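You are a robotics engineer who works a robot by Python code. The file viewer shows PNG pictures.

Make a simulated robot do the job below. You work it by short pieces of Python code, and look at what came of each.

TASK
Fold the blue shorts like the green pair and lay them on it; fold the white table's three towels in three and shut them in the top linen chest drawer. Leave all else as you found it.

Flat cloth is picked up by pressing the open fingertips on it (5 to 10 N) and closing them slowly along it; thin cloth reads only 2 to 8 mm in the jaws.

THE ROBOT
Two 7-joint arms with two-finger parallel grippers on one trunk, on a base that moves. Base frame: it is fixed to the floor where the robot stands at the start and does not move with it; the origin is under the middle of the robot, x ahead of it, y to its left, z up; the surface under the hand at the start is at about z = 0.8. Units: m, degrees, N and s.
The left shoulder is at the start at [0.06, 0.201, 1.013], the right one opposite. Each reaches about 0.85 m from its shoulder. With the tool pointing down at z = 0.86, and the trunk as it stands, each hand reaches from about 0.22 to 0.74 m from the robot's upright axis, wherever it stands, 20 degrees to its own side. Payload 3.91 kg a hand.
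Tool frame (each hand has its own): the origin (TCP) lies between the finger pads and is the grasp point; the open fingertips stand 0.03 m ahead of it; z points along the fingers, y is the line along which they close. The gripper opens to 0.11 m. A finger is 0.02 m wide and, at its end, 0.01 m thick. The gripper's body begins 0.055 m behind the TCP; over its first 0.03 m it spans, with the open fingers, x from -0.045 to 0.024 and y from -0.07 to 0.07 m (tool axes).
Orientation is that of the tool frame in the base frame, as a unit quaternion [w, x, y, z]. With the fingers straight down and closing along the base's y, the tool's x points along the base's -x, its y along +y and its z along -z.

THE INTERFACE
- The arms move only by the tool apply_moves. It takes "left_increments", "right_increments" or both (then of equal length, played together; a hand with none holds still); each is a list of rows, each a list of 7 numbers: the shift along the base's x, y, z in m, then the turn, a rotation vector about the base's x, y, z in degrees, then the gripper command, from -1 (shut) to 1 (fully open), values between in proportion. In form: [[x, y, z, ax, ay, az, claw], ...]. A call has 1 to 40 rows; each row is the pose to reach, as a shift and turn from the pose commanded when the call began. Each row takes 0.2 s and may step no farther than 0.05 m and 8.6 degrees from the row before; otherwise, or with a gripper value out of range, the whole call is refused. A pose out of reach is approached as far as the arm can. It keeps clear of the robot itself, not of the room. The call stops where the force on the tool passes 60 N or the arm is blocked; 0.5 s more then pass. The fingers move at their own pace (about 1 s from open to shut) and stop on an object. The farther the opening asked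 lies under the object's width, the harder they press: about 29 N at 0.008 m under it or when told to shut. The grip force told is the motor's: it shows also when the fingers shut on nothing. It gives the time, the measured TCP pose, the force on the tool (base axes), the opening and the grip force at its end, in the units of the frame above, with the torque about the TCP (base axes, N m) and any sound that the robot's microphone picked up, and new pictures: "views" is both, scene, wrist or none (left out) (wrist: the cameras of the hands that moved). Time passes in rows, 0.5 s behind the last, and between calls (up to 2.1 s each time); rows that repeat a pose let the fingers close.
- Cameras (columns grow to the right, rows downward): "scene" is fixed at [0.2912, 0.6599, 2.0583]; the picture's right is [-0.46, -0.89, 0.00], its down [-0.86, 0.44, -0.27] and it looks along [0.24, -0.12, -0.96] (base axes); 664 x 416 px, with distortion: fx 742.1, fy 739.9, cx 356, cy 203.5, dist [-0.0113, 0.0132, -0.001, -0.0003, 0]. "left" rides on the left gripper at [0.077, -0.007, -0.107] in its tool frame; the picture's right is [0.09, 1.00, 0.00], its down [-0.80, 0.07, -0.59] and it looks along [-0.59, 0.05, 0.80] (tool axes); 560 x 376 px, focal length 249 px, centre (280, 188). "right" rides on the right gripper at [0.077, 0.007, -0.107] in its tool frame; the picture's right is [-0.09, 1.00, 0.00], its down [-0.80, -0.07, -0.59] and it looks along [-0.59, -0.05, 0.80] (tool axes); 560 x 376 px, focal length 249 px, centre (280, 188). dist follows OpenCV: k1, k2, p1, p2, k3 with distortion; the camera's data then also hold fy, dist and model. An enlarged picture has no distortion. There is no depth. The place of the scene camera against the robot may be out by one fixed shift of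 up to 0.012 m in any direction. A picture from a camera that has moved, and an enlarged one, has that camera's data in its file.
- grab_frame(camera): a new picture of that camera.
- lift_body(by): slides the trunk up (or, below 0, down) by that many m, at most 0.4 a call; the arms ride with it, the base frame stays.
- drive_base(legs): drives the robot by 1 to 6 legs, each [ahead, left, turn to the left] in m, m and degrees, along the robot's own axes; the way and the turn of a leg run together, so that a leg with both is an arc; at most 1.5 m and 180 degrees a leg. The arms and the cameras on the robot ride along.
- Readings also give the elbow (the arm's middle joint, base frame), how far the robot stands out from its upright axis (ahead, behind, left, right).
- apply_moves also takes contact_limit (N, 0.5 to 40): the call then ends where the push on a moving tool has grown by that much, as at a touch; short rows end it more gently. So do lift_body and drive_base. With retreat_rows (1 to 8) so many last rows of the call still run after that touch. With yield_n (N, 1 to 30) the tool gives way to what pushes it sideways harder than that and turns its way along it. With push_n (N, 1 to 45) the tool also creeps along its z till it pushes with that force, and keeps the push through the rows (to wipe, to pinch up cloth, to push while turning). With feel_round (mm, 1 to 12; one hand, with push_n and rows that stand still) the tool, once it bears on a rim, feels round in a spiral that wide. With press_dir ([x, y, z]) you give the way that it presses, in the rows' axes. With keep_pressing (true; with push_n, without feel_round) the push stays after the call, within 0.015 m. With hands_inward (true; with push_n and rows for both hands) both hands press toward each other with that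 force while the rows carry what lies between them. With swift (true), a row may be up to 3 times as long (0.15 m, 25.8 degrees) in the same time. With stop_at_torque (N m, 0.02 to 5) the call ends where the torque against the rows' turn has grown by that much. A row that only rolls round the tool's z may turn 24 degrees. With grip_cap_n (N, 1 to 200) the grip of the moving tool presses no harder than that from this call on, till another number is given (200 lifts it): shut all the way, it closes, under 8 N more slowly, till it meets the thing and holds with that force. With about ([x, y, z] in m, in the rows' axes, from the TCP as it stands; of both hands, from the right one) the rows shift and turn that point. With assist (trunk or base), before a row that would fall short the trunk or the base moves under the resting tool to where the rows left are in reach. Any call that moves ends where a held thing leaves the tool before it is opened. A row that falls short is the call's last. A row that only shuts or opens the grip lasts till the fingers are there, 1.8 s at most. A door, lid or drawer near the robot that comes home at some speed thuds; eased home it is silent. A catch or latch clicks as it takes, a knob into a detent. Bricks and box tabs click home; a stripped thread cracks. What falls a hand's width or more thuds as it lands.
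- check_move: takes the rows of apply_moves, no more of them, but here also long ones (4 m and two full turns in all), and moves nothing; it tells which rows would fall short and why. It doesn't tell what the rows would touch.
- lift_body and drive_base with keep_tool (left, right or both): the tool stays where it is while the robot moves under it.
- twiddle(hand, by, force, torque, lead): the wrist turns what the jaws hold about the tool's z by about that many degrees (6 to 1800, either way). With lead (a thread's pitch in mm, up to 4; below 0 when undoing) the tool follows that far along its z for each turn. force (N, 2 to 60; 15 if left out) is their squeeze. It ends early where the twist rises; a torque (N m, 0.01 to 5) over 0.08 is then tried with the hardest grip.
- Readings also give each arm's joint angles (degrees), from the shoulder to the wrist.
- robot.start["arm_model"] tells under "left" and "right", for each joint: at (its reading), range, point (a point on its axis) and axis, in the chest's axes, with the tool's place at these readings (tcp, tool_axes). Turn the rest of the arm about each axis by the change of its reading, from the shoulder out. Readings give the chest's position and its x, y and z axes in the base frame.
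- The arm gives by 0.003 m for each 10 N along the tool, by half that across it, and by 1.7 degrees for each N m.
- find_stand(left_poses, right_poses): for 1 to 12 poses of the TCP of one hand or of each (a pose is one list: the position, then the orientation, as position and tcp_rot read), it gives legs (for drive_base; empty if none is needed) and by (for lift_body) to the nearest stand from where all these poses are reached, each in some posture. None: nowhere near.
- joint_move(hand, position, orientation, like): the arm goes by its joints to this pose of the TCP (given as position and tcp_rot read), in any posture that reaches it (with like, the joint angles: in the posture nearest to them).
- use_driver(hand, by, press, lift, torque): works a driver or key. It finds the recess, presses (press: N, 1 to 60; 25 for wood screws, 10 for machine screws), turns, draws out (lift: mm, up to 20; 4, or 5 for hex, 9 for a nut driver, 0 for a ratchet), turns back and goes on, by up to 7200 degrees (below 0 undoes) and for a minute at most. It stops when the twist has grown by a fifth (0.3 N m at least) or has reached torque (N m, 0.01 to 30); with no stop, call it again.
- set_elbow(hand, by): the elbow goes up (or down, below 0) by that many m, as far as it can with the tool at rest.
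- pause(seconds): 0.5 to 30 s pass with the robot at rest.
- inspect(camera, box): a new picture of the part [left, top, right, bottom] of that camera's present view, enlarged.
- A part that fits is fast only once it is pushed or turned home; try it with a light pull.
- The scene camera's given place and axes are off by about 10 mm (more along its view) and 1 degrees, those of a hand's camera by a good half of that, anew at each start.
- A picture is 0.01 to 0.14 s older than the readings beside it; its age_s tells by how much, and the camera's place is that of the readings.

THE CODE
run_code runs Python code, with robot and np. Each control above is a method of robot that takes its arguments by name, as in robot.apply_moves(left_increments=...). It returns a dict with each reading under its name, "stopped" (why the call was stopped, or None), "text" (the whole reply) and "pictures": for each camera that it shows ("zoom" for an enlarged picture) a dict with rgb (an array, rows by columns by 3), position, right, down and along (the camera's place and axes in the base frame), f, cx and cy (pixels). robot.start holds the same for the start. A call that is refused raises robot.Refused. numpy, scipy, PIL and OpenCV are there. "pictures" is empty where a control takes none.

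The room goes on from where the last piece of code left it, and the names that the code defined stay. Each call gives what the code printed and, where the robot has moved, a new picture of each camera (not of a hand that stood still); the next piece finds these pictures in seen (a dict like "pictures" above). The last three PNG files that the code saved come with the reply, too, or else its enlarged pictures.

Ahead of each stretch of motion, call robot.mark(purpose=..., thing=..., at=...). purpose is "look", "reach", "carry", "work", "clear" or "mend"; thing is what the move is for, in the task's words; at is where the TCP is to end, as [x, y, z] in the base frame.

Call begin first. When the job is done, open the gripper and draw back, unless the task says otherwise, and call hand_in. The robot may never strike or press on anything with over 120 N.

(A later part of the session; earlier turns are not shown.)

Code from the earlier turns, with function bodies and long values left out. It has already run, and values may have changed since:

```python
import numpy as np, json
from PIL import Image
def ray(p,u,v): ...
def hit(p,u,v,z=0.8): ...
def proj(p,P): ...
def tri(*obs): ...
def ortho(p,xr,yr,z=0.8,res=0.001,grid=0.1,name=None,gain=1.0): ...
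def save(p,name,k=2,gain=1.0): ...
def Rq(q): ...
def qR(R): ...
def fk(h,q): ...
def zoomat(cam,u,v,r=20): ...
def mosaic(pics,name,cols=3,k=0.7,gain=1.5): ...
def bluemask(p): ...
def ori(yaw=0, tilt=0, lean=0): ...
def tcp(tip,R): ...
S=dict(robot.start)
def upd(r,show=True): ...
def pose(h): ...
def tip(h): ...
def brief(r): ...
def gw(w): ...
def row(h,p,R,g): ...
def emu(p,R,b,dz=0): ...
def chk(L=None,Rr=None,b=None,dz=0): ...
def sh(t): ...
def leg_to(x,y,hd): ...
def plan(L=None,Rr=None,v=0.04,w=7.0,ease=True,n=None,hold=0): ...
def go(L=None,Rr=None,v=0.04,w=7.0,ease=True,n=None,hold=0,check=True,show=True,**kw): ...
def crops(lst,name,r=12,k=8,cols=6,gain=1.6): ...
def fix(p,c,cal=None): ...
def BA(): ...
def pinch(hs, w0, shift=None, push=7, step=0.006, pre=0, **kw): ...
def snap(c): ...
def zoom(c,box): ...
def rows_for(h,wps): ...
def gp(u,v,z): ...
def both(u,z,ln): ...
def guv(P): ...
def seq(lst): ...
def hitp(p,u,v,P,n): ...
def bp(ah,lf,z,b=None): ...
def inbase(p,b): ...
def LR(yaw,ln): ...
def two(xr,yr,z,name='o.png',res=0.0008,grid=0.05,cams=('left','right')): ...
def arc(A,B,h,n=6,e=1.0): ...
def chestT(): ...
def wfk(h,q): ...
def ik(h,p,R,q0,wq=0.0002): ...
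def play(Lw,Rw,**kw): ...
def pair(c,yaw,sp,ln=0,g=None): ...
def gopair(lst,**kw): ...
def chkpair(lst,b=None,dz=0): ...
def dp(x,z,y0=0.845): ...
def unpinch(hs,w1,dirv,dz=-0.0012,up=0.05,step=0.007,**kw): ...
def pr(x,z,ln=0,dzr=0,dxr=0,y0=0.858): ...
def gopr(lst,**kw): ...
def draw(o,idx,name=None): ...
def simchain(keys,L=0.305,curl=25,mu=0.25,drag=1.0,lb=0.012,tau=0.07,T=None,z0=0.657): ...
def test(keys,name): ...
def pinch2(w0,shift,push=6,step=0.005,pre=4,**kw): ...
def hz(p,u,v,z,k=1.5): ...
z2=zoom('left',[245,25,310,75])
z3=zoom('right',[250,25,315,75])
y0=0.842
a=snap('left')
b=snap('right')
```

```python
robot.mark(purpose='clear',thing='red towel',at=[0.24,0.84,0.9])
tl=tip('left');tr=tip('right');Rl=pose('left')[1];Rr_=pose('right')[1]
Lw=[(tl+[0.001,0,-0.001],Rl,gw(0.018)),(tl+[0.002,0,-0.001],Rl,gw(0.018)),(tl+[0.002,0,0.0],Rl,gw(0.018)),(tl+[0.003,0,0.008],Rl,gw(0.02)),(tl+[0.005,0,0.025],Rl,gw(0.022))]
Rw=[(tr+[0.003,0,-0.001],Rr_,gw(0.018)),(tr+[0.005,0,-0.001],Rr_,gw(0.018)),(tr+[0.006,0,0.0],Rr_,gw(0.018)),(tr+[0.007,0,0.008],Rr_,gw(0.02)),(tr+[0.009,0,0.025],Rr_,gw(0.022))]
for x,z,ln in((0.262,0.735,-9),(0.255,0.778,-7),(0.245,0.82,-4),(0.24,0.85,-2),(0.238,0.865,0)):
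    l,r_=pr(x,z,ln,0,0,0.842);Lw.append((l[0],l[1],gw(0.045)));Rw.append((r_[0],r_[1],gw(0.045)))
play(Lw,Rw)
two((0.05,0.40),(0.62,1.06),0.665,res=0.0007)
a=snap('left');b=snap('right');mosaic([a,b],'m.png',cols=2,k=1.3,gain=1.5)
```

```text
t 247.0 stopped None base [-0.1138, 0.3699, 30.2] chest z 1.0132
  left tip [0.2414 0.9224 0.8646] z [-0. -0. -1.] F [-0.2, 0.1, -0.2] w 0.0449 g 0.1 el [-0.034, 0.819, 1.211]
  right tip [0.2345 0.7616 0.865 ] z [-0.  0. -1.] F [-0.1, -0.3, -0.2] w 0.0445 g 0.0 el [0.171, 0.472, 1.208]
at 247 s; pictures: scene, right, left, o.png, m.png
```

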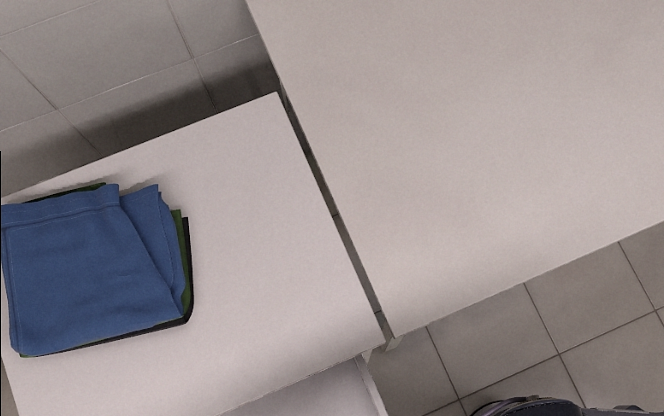

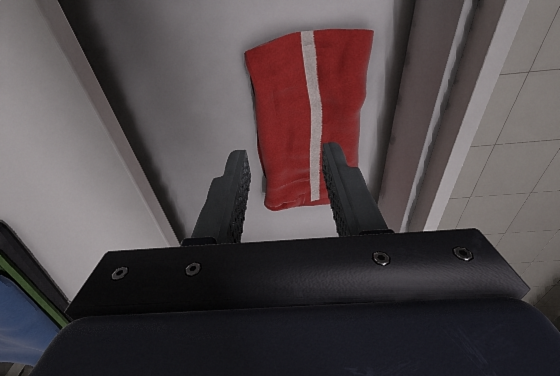

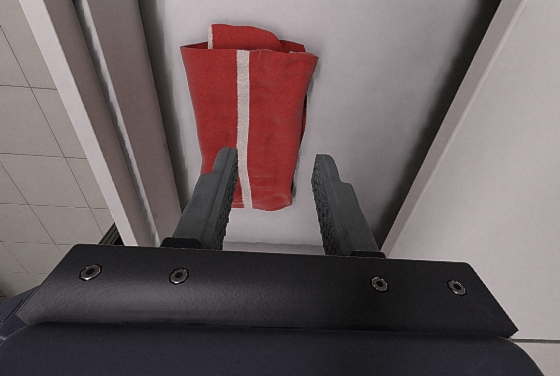

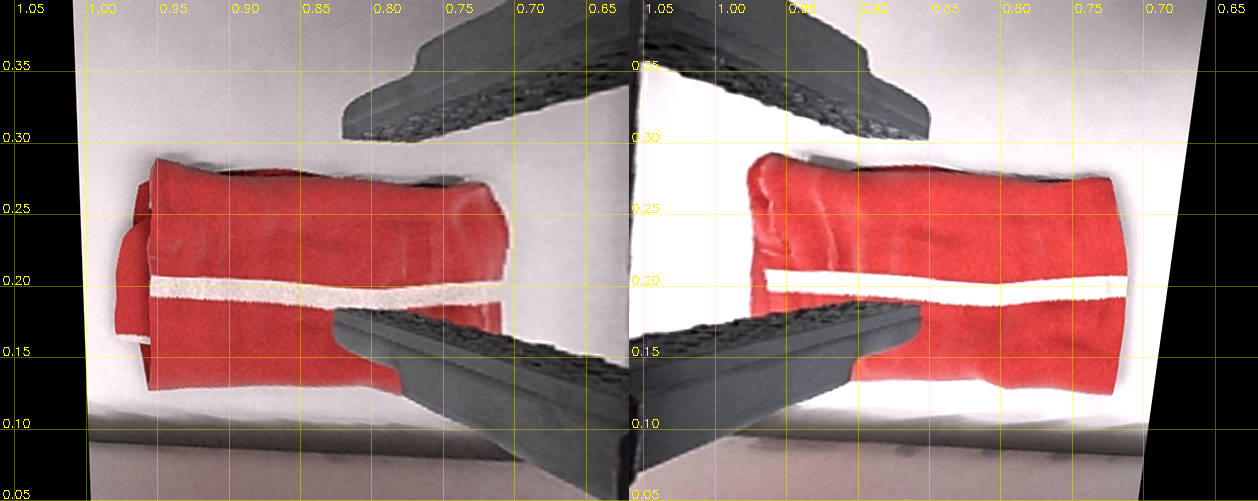

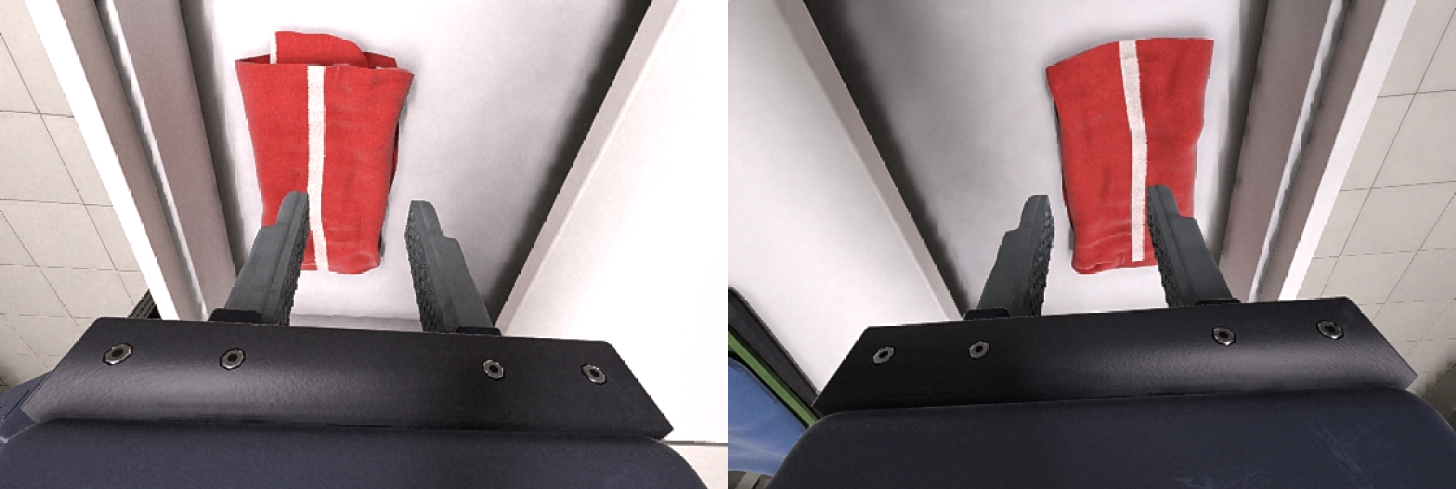

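```python
print(S['stands out'],S['trunk travel left (down, up)'])
def chkp(lst,b):
    W=[pair(*x) for x in lst]
    return chk([(w[0][0],w[0][1]) for w in W],[(w[1][0],w[1][1]) for w in W],b=b)
for b in [(0.03,-0.44,-60),(0.05,-0.48,-60),(0.06,-0.50,-55)]:
    for lst in ([((0.485,-0.81,1.03),-92.4,0.185,0),((0.485,-0.81,0.9),-92.4,0.185,0),((0.485,-0.81,0.803),-92.4,0.185,0),((0.485,-0.76,0.95),-92.4,0.185,0),((0.485,-0.70,1.14),-92.4,0.185,0)],):
        print(b,chkp(lst,b)[:600])
```

```text
[0.64, 0.29, 0.42, 0.3] [-0.457, 0.133]
(0.03, -0.44, -60) every row is in reach
(0.05, -0.48, -60) every row is in reach
(0.06, -0.5, -55) every row is in reach
at 247 s; pictures: scene
```

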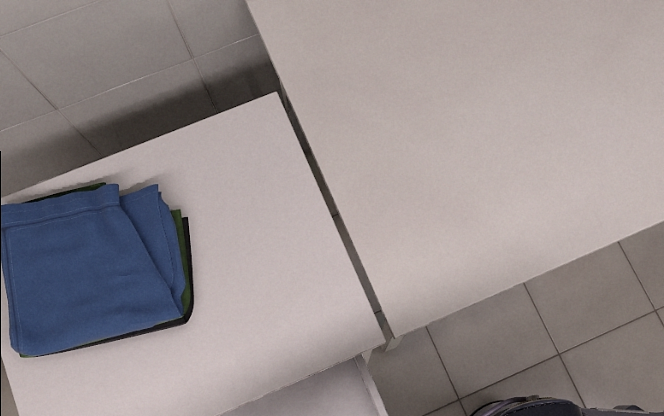

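```python
BT=(0.05,-0.48,-60)
robot.mark(purpose='reach',thing='teal towel',at=[0.485,-0.77,1.08])
hd=S['robot x, y, heading'][2]
gopair([(bp(0.47,0.23,1.05),hd-32.4,0.185,0,gw(0.045))],v=0.045,show=False)
def legs_via(pts):
    b0=list(S['robot x, y, heading']);out=[];keep=S['robot x, y, heading']
    for p in pts:
        out.append(leg_to(*p));S['robot x, y, heading']=list(p)
    S['robot x, y, heading']=keep
    return out
lg=legs_via([(-0.06,-0.03,-15),BT]);print(lg)
r=upd(robot.drive_base(legs=lg))
two((0.25,0.85),(-1.1,-0.4),0.803,res=0.001)
a=snap('left');b=snap('right');mosaic([a,b],'m.png',cols=2,k=1.3,gain=1.5)
```

```text
[[0.000551374057190141, -0.4141724052459304, -45.2], [0.37066519339546306, -0.2976363544871013, -45.0]]
t 258.0 stopped stopped in leg 2: the robot was blocked (the scanner: something stands in the base's way); the commanded pose is now the measured one base [0.0566, -0.273, -41.0] chest z 1.0132
  left tip [ 0.6446 -0.3834  1.0496] z [ 0.  0. -1.] F [0.0, 0.2, 0.1] w 0.0449 g 0.0 el [0.431, -0.152, 1.286]
  right tip [ 0.4683 -0.4361  1.0492] z [ 0. -0. -1.] F [-0.1, -0.2, -0.1] w 0.0445 g 0.0 el [0.159, -0.495, 1.29]
at 258 s; pictures: scene, right, left, o.png, m.png
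```

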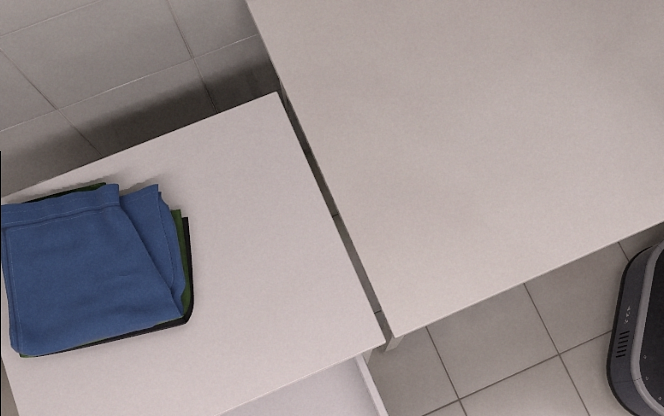

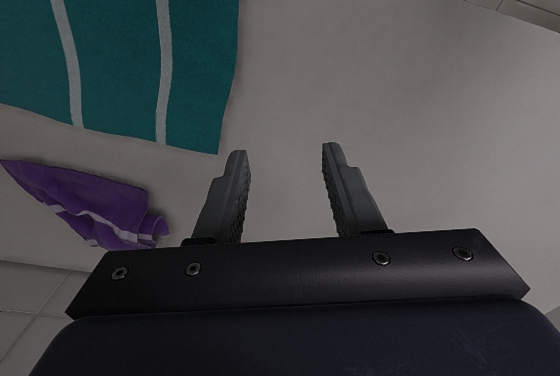

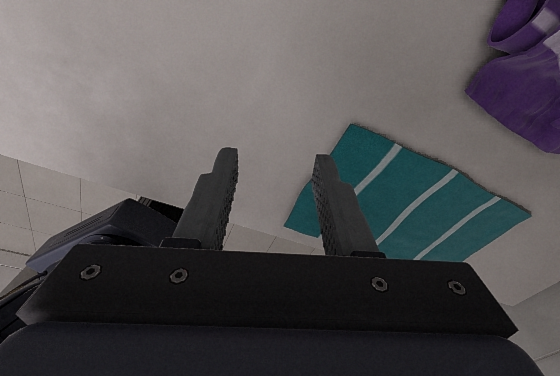

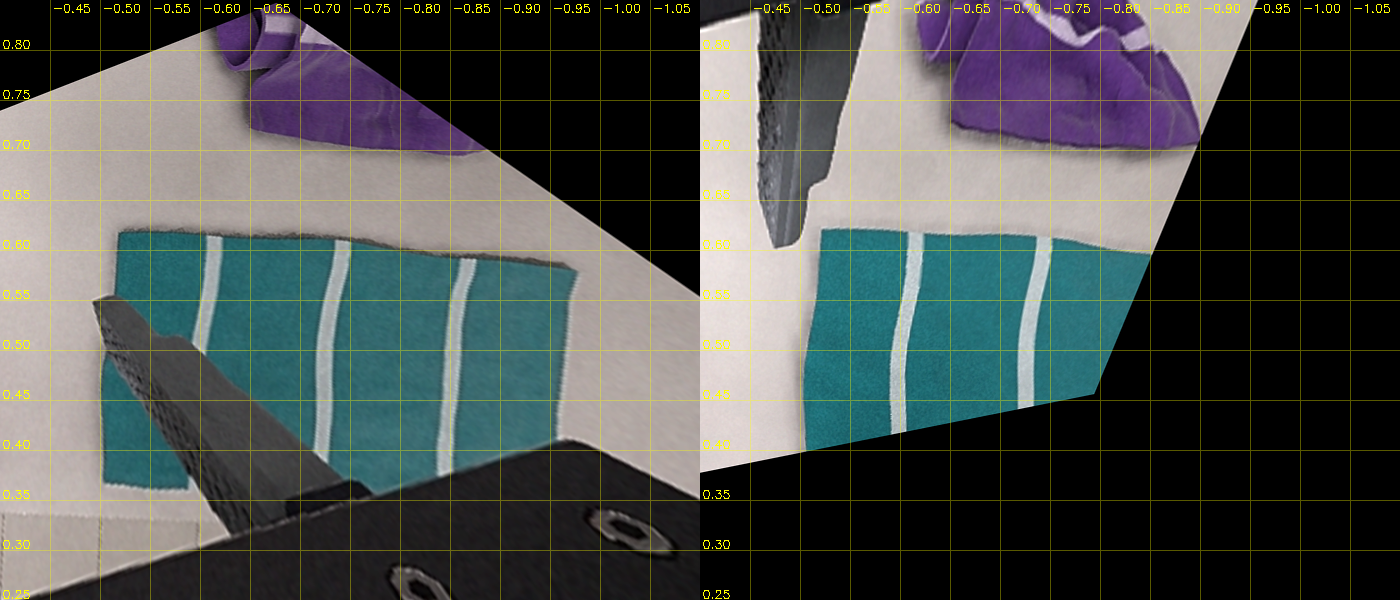

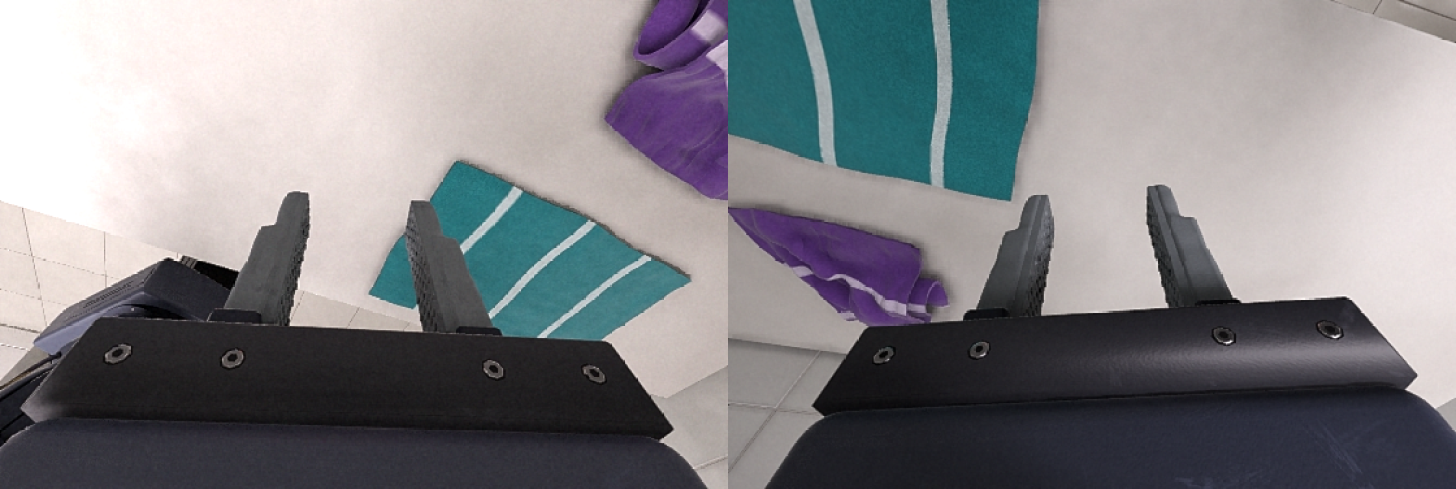

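```python
print(r['text'][:1500])
z1=zoom('left',[0,140,200,340]);z2=zoom('left',[150,190,350,270]);z3=zoom('left',[440,220,560,376]);z4=zoom('right',[420,0,560,60])
mosaic([z1,z2,z3,z4],'m.png',cols=2,k=1.2,gain=1.7)
```

```text
clock: 258.0
left_position: [0.6446, -0.3834, 1.0796]
left_tcp_rot: [0.0, 0.99, 0.143, 0.0]
left_wrist_force: [0.0, 0.2, 0.1]
left_moment: [-0.04, 0.0, 0.0]
left_width: 0.0449
left_gripper_force: 0.0
left_joint angles: [13.9, 26.1, 21.6, 67.7, -29.3, 89.9, -115.9]
left_elbow: [0.431, -0.152, 1.286]
right_position: [0.4682, -0.436, 1.0792]
right_tcp_rot: [0.001, -0.144, 0.99, -0.002]
right_wrist_force: [-0.1, -0.2, -0.1]
right_moment: [0.01, 0.0, 0.0]
right_width: 0.0445
right_gripper_force: 0.0
right_joint angles: [-49.3, 48.4, 1.2, 58.2, -13.8, 88.9, -5.4]
right_elbow: [0.159, -0.495, 1.29]
trunk travel left (down, up): [-0.457, 0.133]
robot x, y, heading: [0.0566, -0.273, -41.0]
stands out: [0.58, 0.29, 0.41, 0.3]
chest position: [0.0565, -0.2736, 1.0132]
chest axes: [[0.7531, -0.658, -0.002], [0.658, 0.7531, -0.0012], [0.0023, -0.0004, 1.0]]
stops so far: 1
stopped in leg 2: the robot was blocked (the scanner: something stands in the base's way); the commanded pose is now the measured one
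at 258 s; pictures: m.png
```

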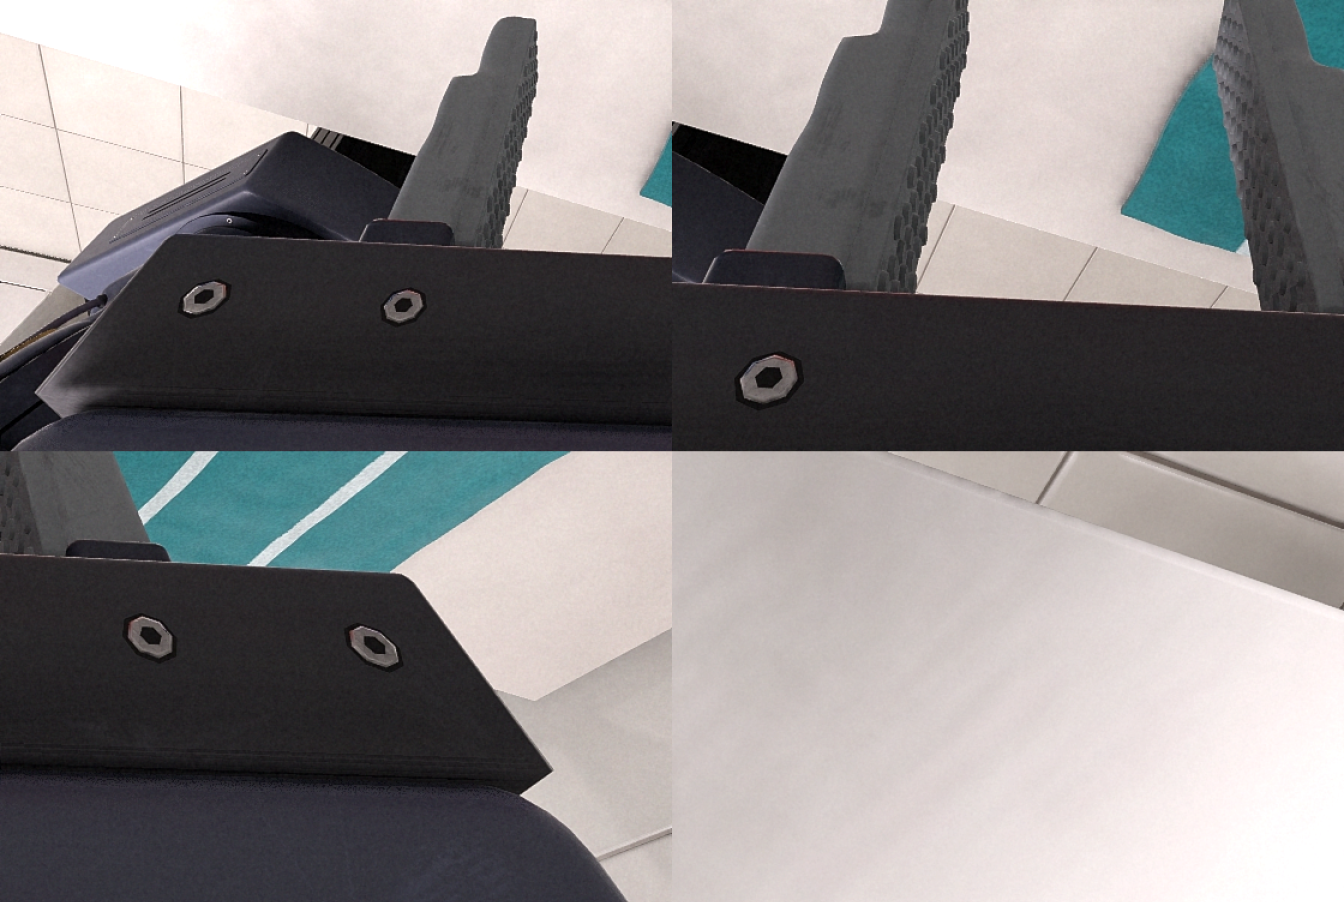

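```python
robot.mark(purpose='look',thing='floor in front of the base',at=[0.2,-0.66,1.08])
go(None,[((0.20,-0.66,1.05),ori(-2.4,-15,0),None)],v=0.045)
b=snap('right');save(b,'r.png',k=2,gain=2.0)
ortho(b,(-0.5,0.9),(-1.6,0.3),z=0.05,res=0.002,grid=0.1,name='o.png',gain=2.0);
```

```text
t 260.9 stopped None base [0.0566, -0.273, -41.0] chest z 1.0132
  left tip [ 0.6441 -0.3839  1.0498] z [ 0.  0. -1.] F [0.0, 0.1, -0.1] w 0.0449 g 0.0 el [0.431, -0.153, 1.286]
  right tip [ 0.2    -0.6597  1.05  ] z [-0.26  0.01 -0.97] F [-0.6, 0.3, 0.1] w 0.0445 g 0.0 el [-0.033, -0.567, 1.335]
at 261 s; pictures: scene, right, r.png, o.png
```

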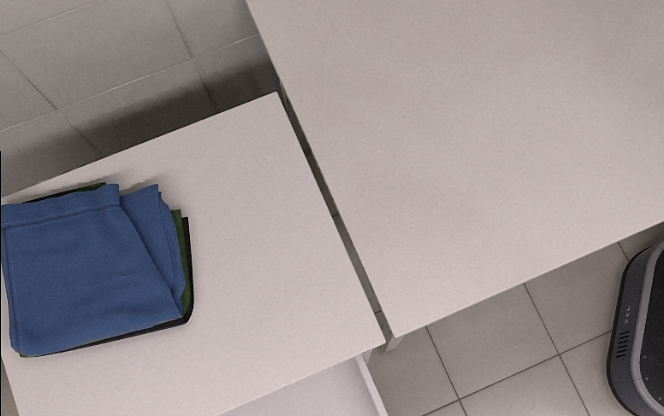

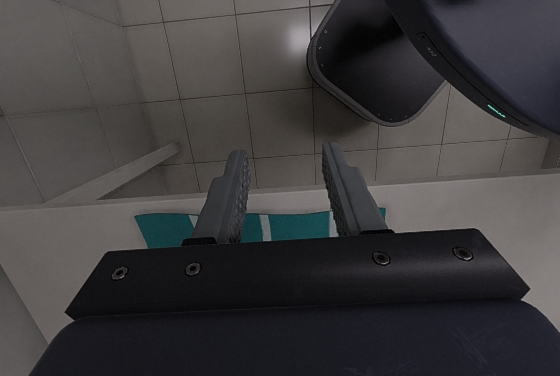

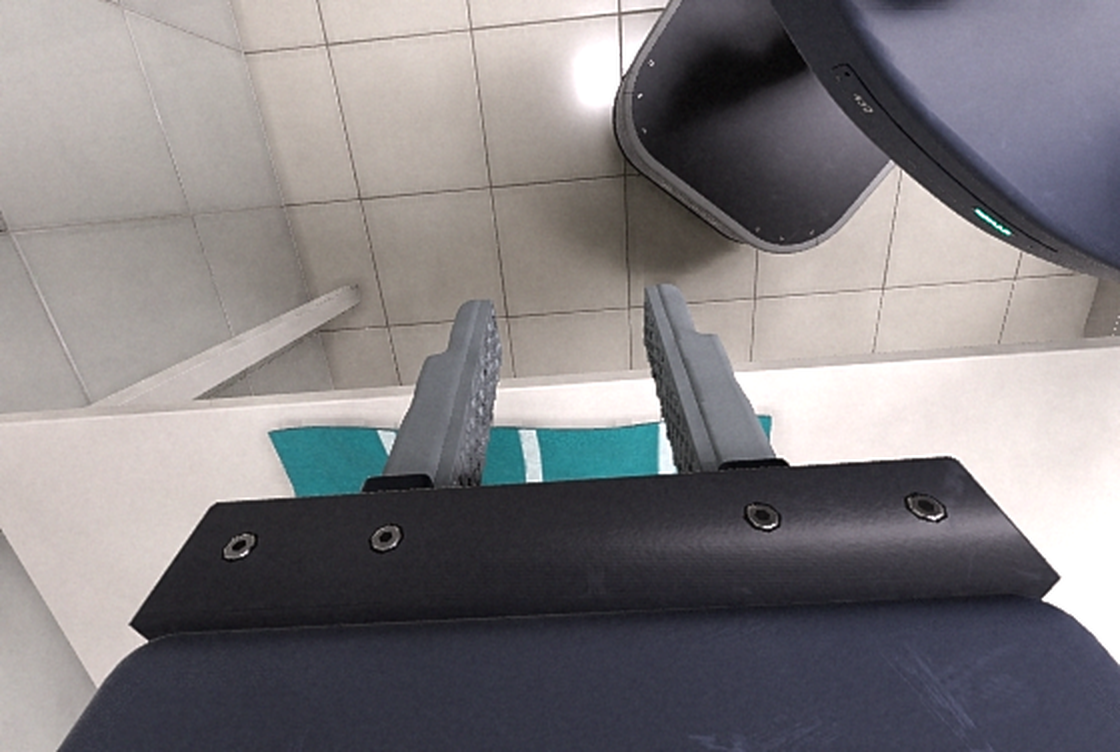

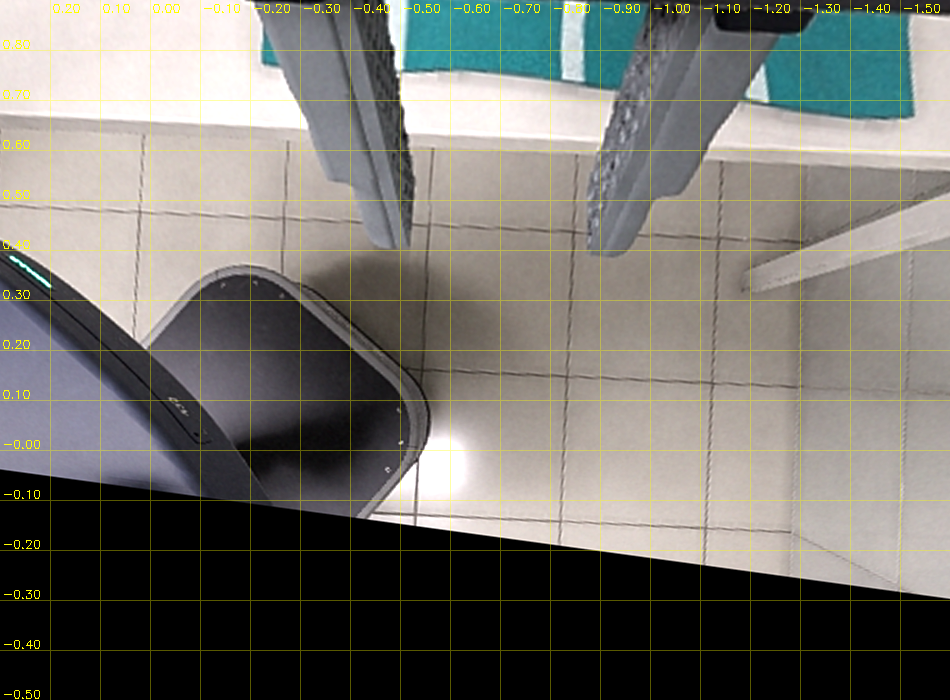

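```python
a=snap('left');save(zoom('left',[0,150,240,310]),'zl.png',k=2,gain=1.8)
def rel(P):
    bb=S['robot x, y, heading'];an=np.radians(bb[2]);d=np.array(P[:2])-bb[:2]
    return np.round([d[0]*np.cos(an)+d[1]*np.sin(an),-d[0]*np.sin(an)+d[1]*np.cos(an),P[2]],3)
print(a['position'],b['position'])
for uv in[(130,198),(26,263),(165,215),(150,197),(183,208),(5,250)]:
    print(uv,[ (np.round(hit(a,*uv,z),2).tolist(),rel(hit(a,*uv,z))[:2].tolist()) for z in(0.9,0.8,0.7,0.6,0.0)])
for uv in[(385,0),(420,55),(470,100),(520,128),(558,138)]:
    print(uv,[ (np.round(hit(b,*uv,z),2).tolist(),rel(hit(b,*uv,z))[:2].tolist()) for z in(1.0,0.9,0.8,0.7)])
save(zoom('right',[360,0,560,150]),'zr.png',k=2,gain=2.2)
```

```text
[ 0.71735875 -0.35646797  1.18200038] [ 0.16148673 -0.65409432  1.20261111]
(130, 198) [([0.43, -0.24, 0.9], [0.26, 0.271]), ([0.33, -0.2, 0.8], [0.156, 0.236]), ([0.23, -0.16, 0.7], [0.052, 0.2]), ([0.13, -0.11, 0.6], [-0.052, 0.165]), ([-0.48, 0.14, 0.0], [-0.676, -0.047])]
(26, 263) [([0.21, -0.07, 0.9], [-0.018, 0.251]), ([0.03, 0.03, 0.8], [-0.221, 0.209]), ([-0.15, 0.13, 0.7], [-0.423, 0.166]), ([-0.33, 0.23, 0.6], [-0.626, 0.124]), ([-1.42, 0.84, 0.0], [-1.842, -0.13])]
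(165, 215) [([0.41, -0.29, 0.9], [0.281, 0.222]), ([0.31, -0.27, 0.8], [0.184, 0.17]), ([0.2, -0.24, 0.7], [0.088, 0.117]), ([0.09, -0.22, 0.6], [-0.009, 0.064]), ([-0.55, -0.08, 0.0], [-0.589, -0.251])]
(150, 197) [([0.44, -0.27, 0.9], [0.287, 0.259]), ([0.35, -0.23, 0.8], [0.192, 0.219]), ([0.25, -0.2, 0.7], [0.097, 0.18]), ([0.15, -0.17, 0.6], [0.003, 0.14]), ([-0.43, 0.02, 0.0], [-0.565, -0.098])]
(183, 208) [([0.44, -0.31, 0.9], [0.314, 0.22]), ([0.34, -0.3, 0.8], [0.23, 0.167]), ([0.24, -0.28, 0.7], [0.145, 0.114]), ([0.14, -0.27, 0.6], [0.06, 0.061]), ([-0.45, -0.17, 0.0], [-0.449, -0.259])]
(5, 250) [([0.24, -0.05, 0.9], [-0.014, 0.289]), ([0.06, 0.06, 0.8], [-0.215, 0.26]), ([-0.11, 0.17, 0.7], [-0.417, 0.231]), ([-0.28, 0.28, 0.6], [-0.618, 0.202]), ([-1.3, 0.95, 0.0], [-1.825, 0.029])]
(385, 0) [([0.11, -0.58, 1.0], [0.246, -0.196]), ([0.09, -0.55, 0.9], [0.205, -0.184]), ([0.07, -0.51, 0.8], [0.163, -0.173]), ([0.04, -0.47, 0.7], [0.122, -0.161])]
(420, 55) [([0.15, -0.56, 1.0], [0.257, -0.153]), ([0.14, -0.51, 0.9], [0.221, -0.12]), ([0.14, -0.46, 0.8], [0.185, -0.087]), ([0.13, -0.41, 0.7], [0.149, -0.055])]
(470, 100) [([0.19, -0.52, 1.0], [0.258, -0.1]), ([0.2, -0.45, 0.9], [0.222, -0.041]), ([0.21, -0.38, 0.8], [0.187, 0.018]), ([0.22, -0.32, 0.7], [0.152, 0.076])]
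(520, 128) [([0.21, -0.48, 1.0], [0.251, -0.052]), ([0.24, -0.39, 0.9], [0.212, 0.031]), ([0.26, -0.3, 0.8], [0.173, 0.113]), ([0.29, -0.21, 0.7], [0.134, 0.196])]
(558, 138) [([0.22, -0.45, 1.0], [0.239, -0.021]), ([0.25, -0.34, 0.9], [0.195, 0.077]), ([0.28, -0.24, 0.8], [0.15, 0.175]), ([0.32, -0.14, 0.7], [0.106, 0.272])]
at 261 s; pictures: zl.png, zr.png
```

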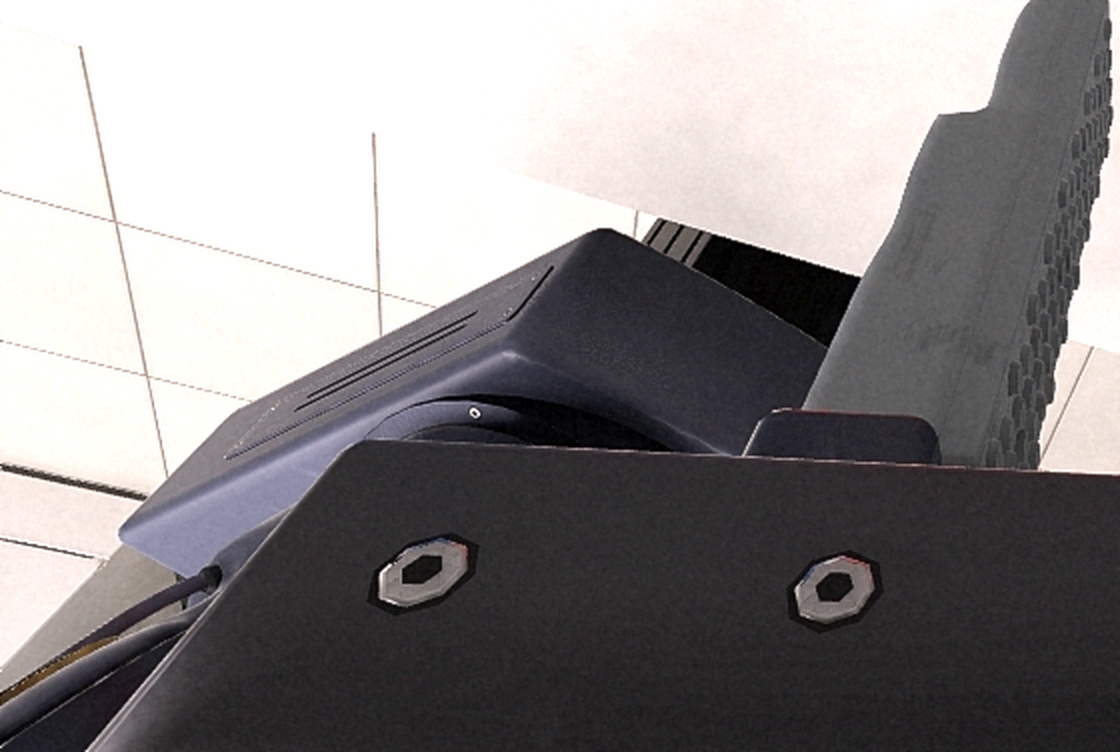

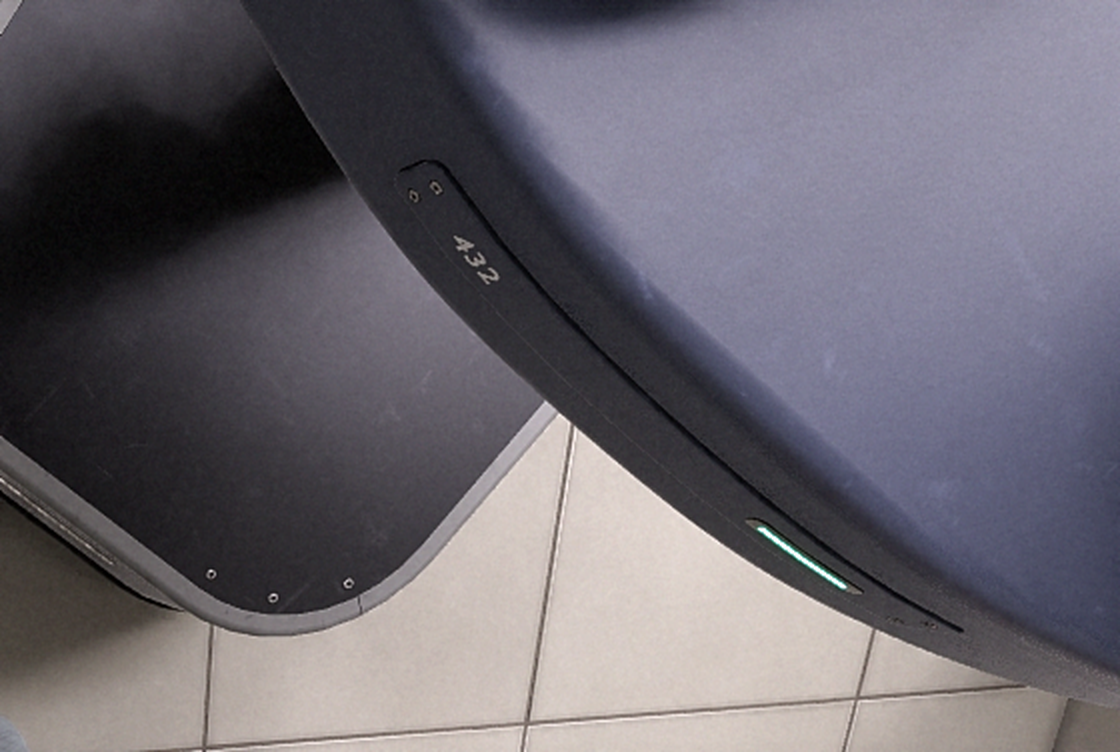

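```python
ia=ortho(a,(0.28,0.68),(-1.05,-0.45),z=0.803,res=0.0008,grid=0.05,gain=1.4);ib=ortho(b,(0.28,0.68),(-1.05,-0.45),z=0.803,res=0.0008,grid=0.05,gain=2)
Image.fromarray(np.hstack([ia,ib])).save('o.png')
for bb in [(0.0,-0.46,-52),(0.0,-0.50,-55)]:
    print(bb,chkp([((0.475,-0.80,1.0),-95,0.19,0),((0.475,-0.80,0.9),-95,0.19,0),((0.475,-0.80,0.803),-95,0.19,0),((0.47,-0.74,0.95),-92.4,0.19,0),((0.45,-0.62,1.14),-88,0.19,0)],bb)[:600])
```

```text
(0.0, -0.46, -52) every row is in reach
(0.0, -0.5, -55) every row is in reach
at 261 s; pictures: scene, o.png
```

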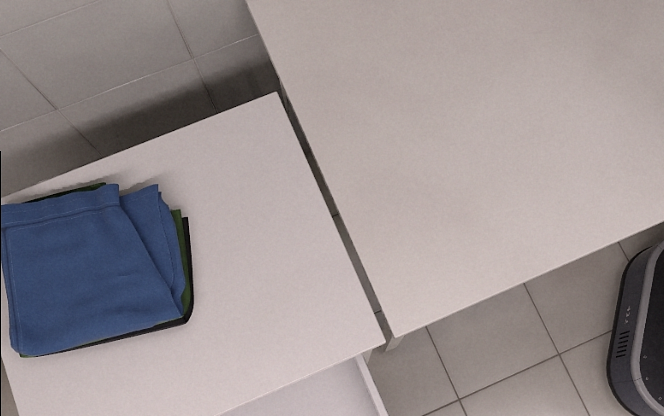

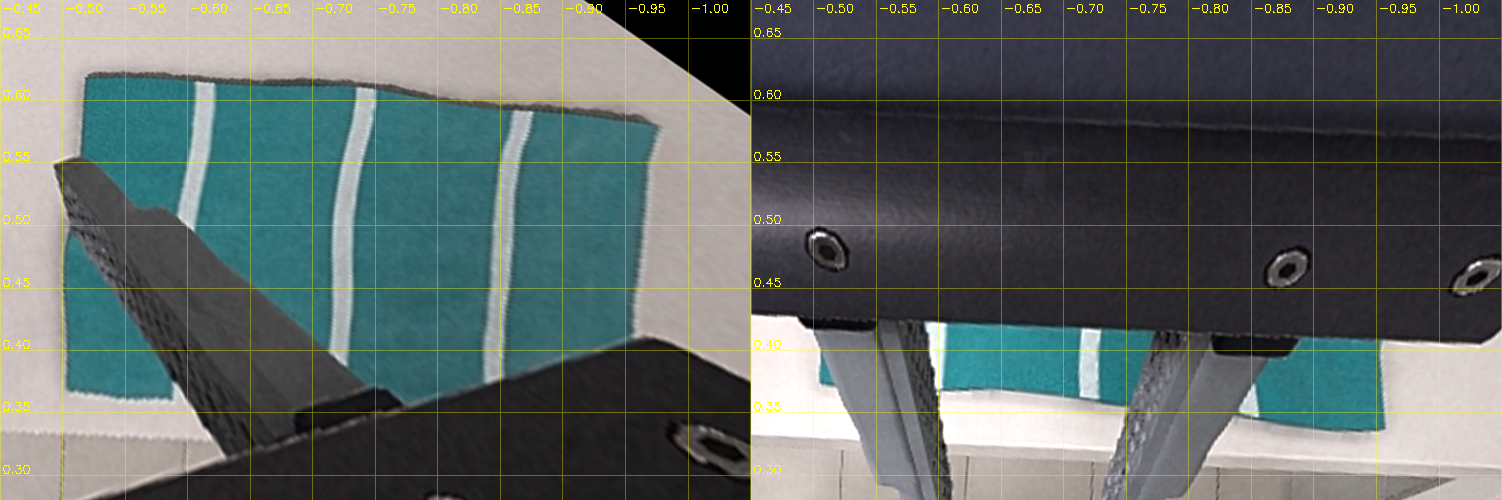

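```python
robot.mark(purpose='reach',thing='teal towel',at=[0.473,-0.81,0.92])
BT=(0.0,-0.47,-53)
r=upd(robot.drive_base(legs=[leg_to(*BT)]))
if r['stopped'] is None:
    l,r_=pair((0.473,-0.81,0.90),-96,0.19,0,gw(0.045));l1,r1=pair((0.45,-0.80,0.98),-95,0.24,0,gw(0.045))
    go([(l1[0]+[0,0.02,0],l1[1],l1[2]),l],[r1,r_],v=0.045)
    two((0.28,0.68),(-1.05,-0.55),0.803,res=0.0008)
```

```text
t 262.9 stopped None base [-0.0061, -0.4707, -52.5] chest z 1.0132
  left tip [ 0.5528 -0.6944  1.0497] z [ 0.  0. -1.] F [0.2, 0.1, -0.1] w 0.0449 g 0.1 el [0.39, -0.425, 1.286]
  right tip [ 0.0631 -0.8762  1.05  ] z [-0.25  0.06 -0.97] F [-0.7, 0.4, -0.1] w 0.0445 g 0.0 el [-0.146, -0.739, 1.335]
t 266.0 stopped None base [-0.0061, -0.4708, -52.5] chest z 1.0132
  left tip [ 0.568  -0.8195  0.9003] z [ 0.  0. -1.] F [0.0, 0.3, -0.1] w 0.0449 g 0.1 el [0.438, -0.539, 1.195]
  right tip [ 0.3786 -0.7995  0.8998] z [ 0. -0. -1.] F [-0.1, -0.1, -0.2] w 0.0445 g 0.1 el [0.087, -0.756, 1.247]
at 266 s; pictures: scene, right, left, o.png
```

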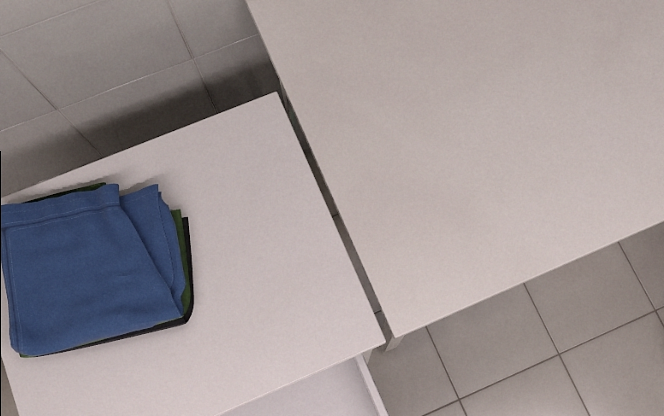

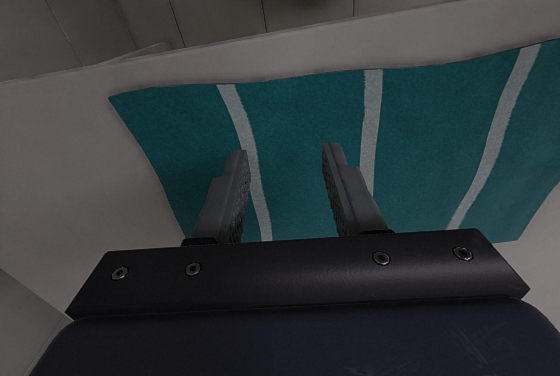

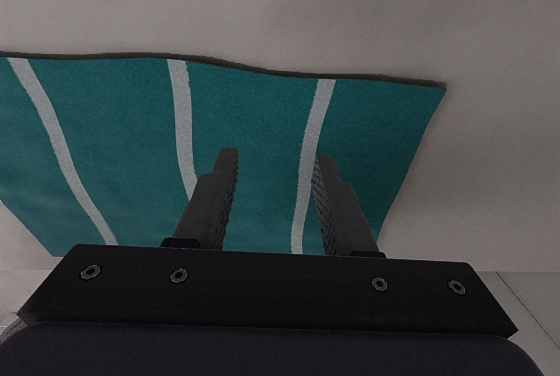

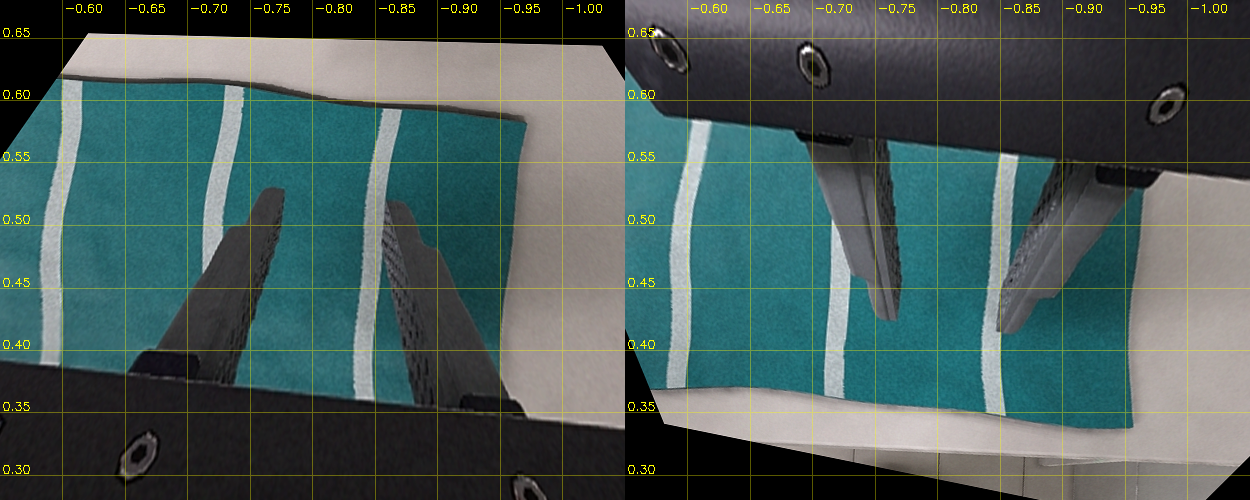

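```python
robot.mark(purpose='reach',thing='teal towel',at=[0.4745,-0.811,0.834])
l,r_=LR(-95,0)
go([((0.568,-0.819,0.813),l,None)],[((0.381,-0.803,0.813),r_,None)],v=0.035,show=False)
pinch(['left','right'],0.045,push=7,step=0.006,pre=5)
a=snap('left');b=snap('right');mosaic([a,b],'m.png',cols=2,k=1.3,gain=1.8)
```

```text
t 277.4 stopped None base [-0.0061, -0.4708, -52.5] chest z 1.0133
  left tip [ 0.568  -0.8193  0.8035] z [ 0. -0. -1.] F [-1.3, 0.7, 6.0] w 0.0062 g 5.5 el [0.454, -0.552, 1.16]
  right tip [ 0.3812 -0.8034  0.8036] z [ 0.  0. -1.] F [-0.3, -0.7, 7.2] w 0.0062 g 6.5 el [0.118, -0.768, 1.207]
at 277 s; pictures: scene, right, left, m.png
```

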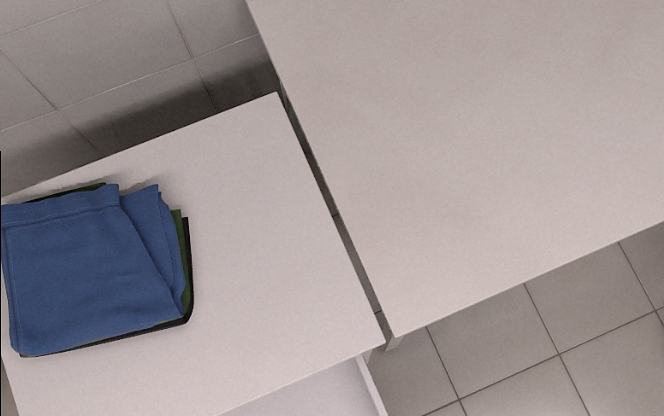

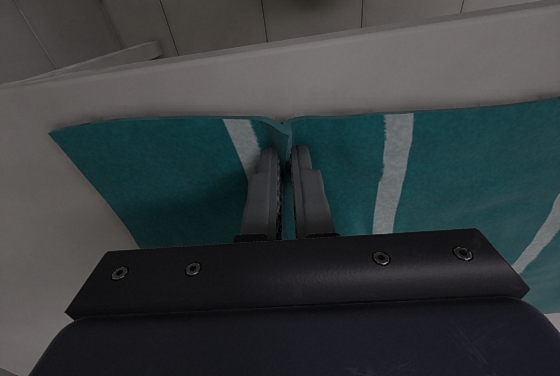

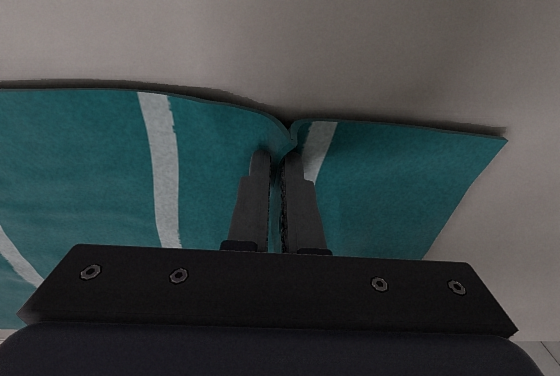

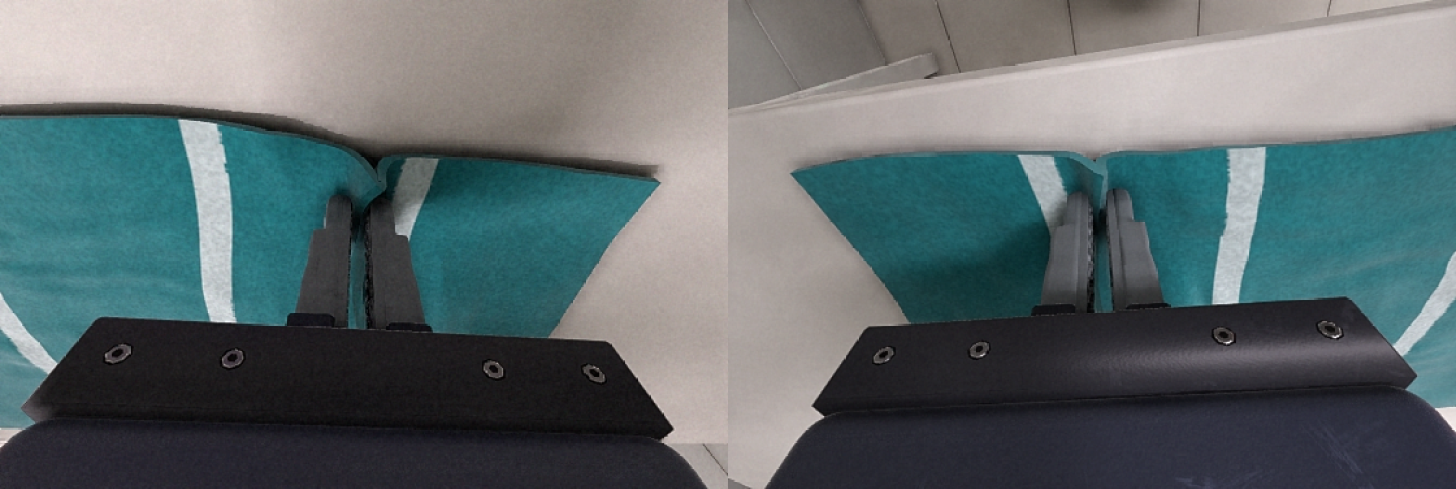

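```python
sp=0.187
hd=S['robot x, y, heading'][2]
C=bp(0.51,0.22,1.125);print(C)
robot.mark(purpose='carry',thing='teal towel',at=[float(C[0]),float(C[1]),1.155])
gopair([((0.4745,-0.811,0.83),-95,sp,0),((0.477,-0.785,0.93),-94,sp,0),((0.48,-0.755,1.04),-90,sp,2),(C,hd-32.4,sp,4)],v=0.035)
a=snap('left');b=snap('right');mosaic([a,b],'m.png',cols=2,k=1.3,gain=1.8)
```

```text
[ 0.47890606 -0.74148269  1.125     ]
t 280.4 stopped None base [-0.0061, -0.4708, -52.5] chest z 1.0132
  left tip [ 0.5725 -0.7324  1.1218] z [ 0.   -0.07 -1.  ] F [-0.2, 0.2, -0.6] w 0.0059 g 3.2 el [0.397, -0.469, 1.273]
  right tip [ 0.3857 -0.749   1.1216] z [ 0.   -0.08 -1.  ] F [0.0, -0.1, -0.3] w 0.0059 g 4.3 el [0.083, -0.704, 1.27]
at 281 s; pictures: scene, right, left, m.png
```

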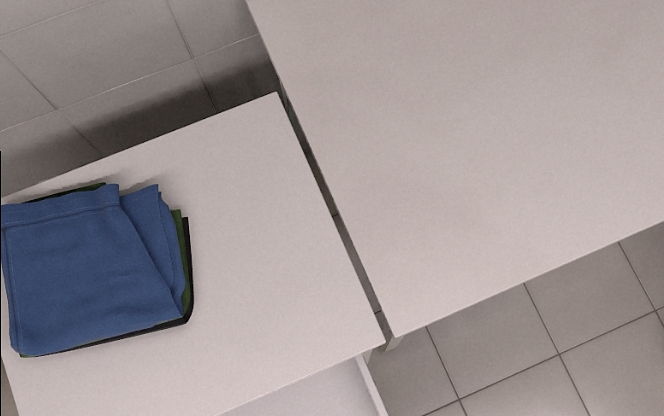

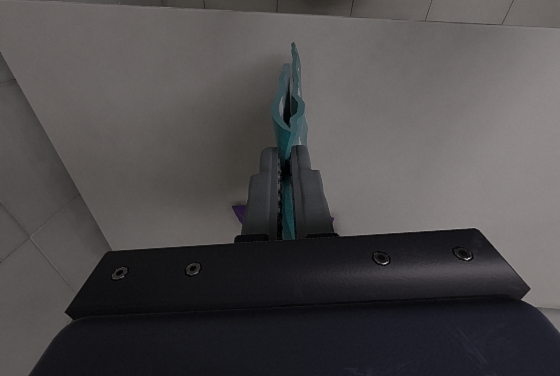

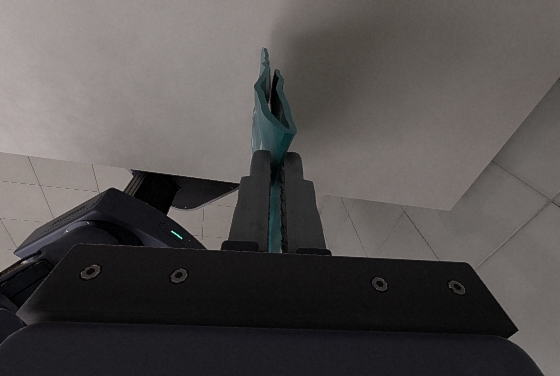

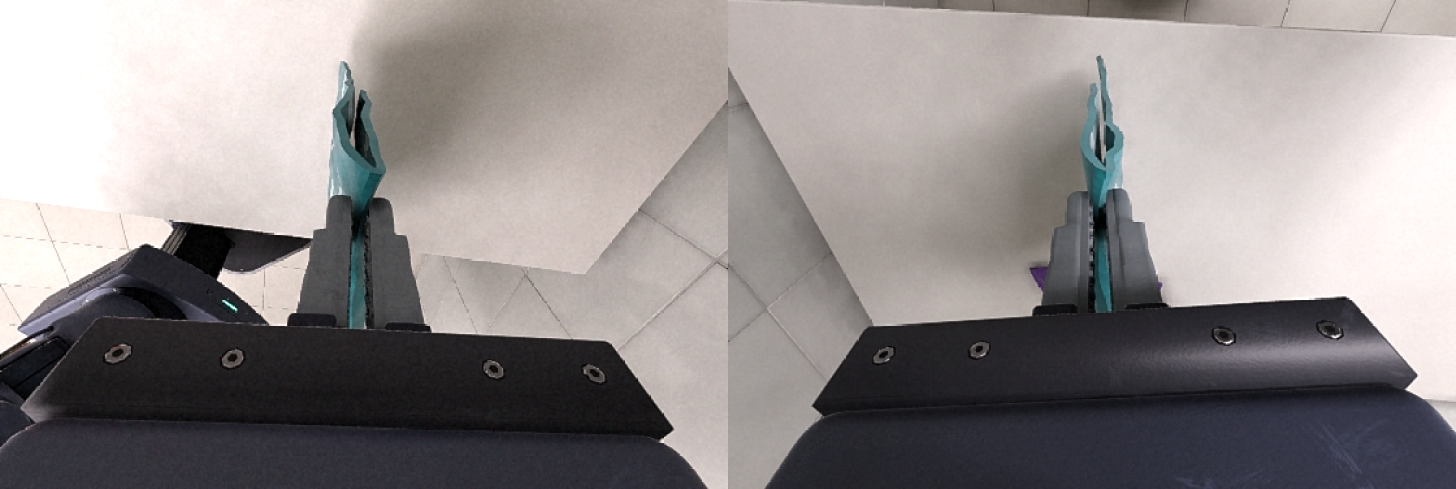

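```python
robot.mark(purpose='carry',thing='teal towel',at=[0.215,0.82,1.155])
lg=legs_via([(-0.08,-0.03,-10),(-0.11,0.37,30)]);print(lg)
r=upd(robot.drive_base(legs=lg))
a=snap('left');b=snap('right');mosaic([a,b],'m.png',cols=2,k=1.3,gain=1.8)
two((0.05,0.40),(0.62,1.06),0.668,res=0.0007)
```

```text
[[-0.29865311511002873, 0.3463946872255441, 42.5], [0.04073729901985104, 0.4073547844970171, 40.0]]
t 287.1 stopped None base [-0.1106, 0.3633, 29.7] chest z 1.0132
  left tip [0.2263 0.9018 1.1217] z [ 0.07 -0.01 -1.  ] F [-0.3, 0.0, -0.4] w 0.0059 g 3.0 el [-0.057, 0.762, 1.272]
  right tip [0.2188 0.7144 1.1216] z [ 0.07 -0.01 -1.  ] F [-0.1, -0.2, -0.2] w 0.0055 g 4.2 el [0.135, 0.42, 1.27]
at 289 s; pictures: scene, right, left, m.png, o.png
```

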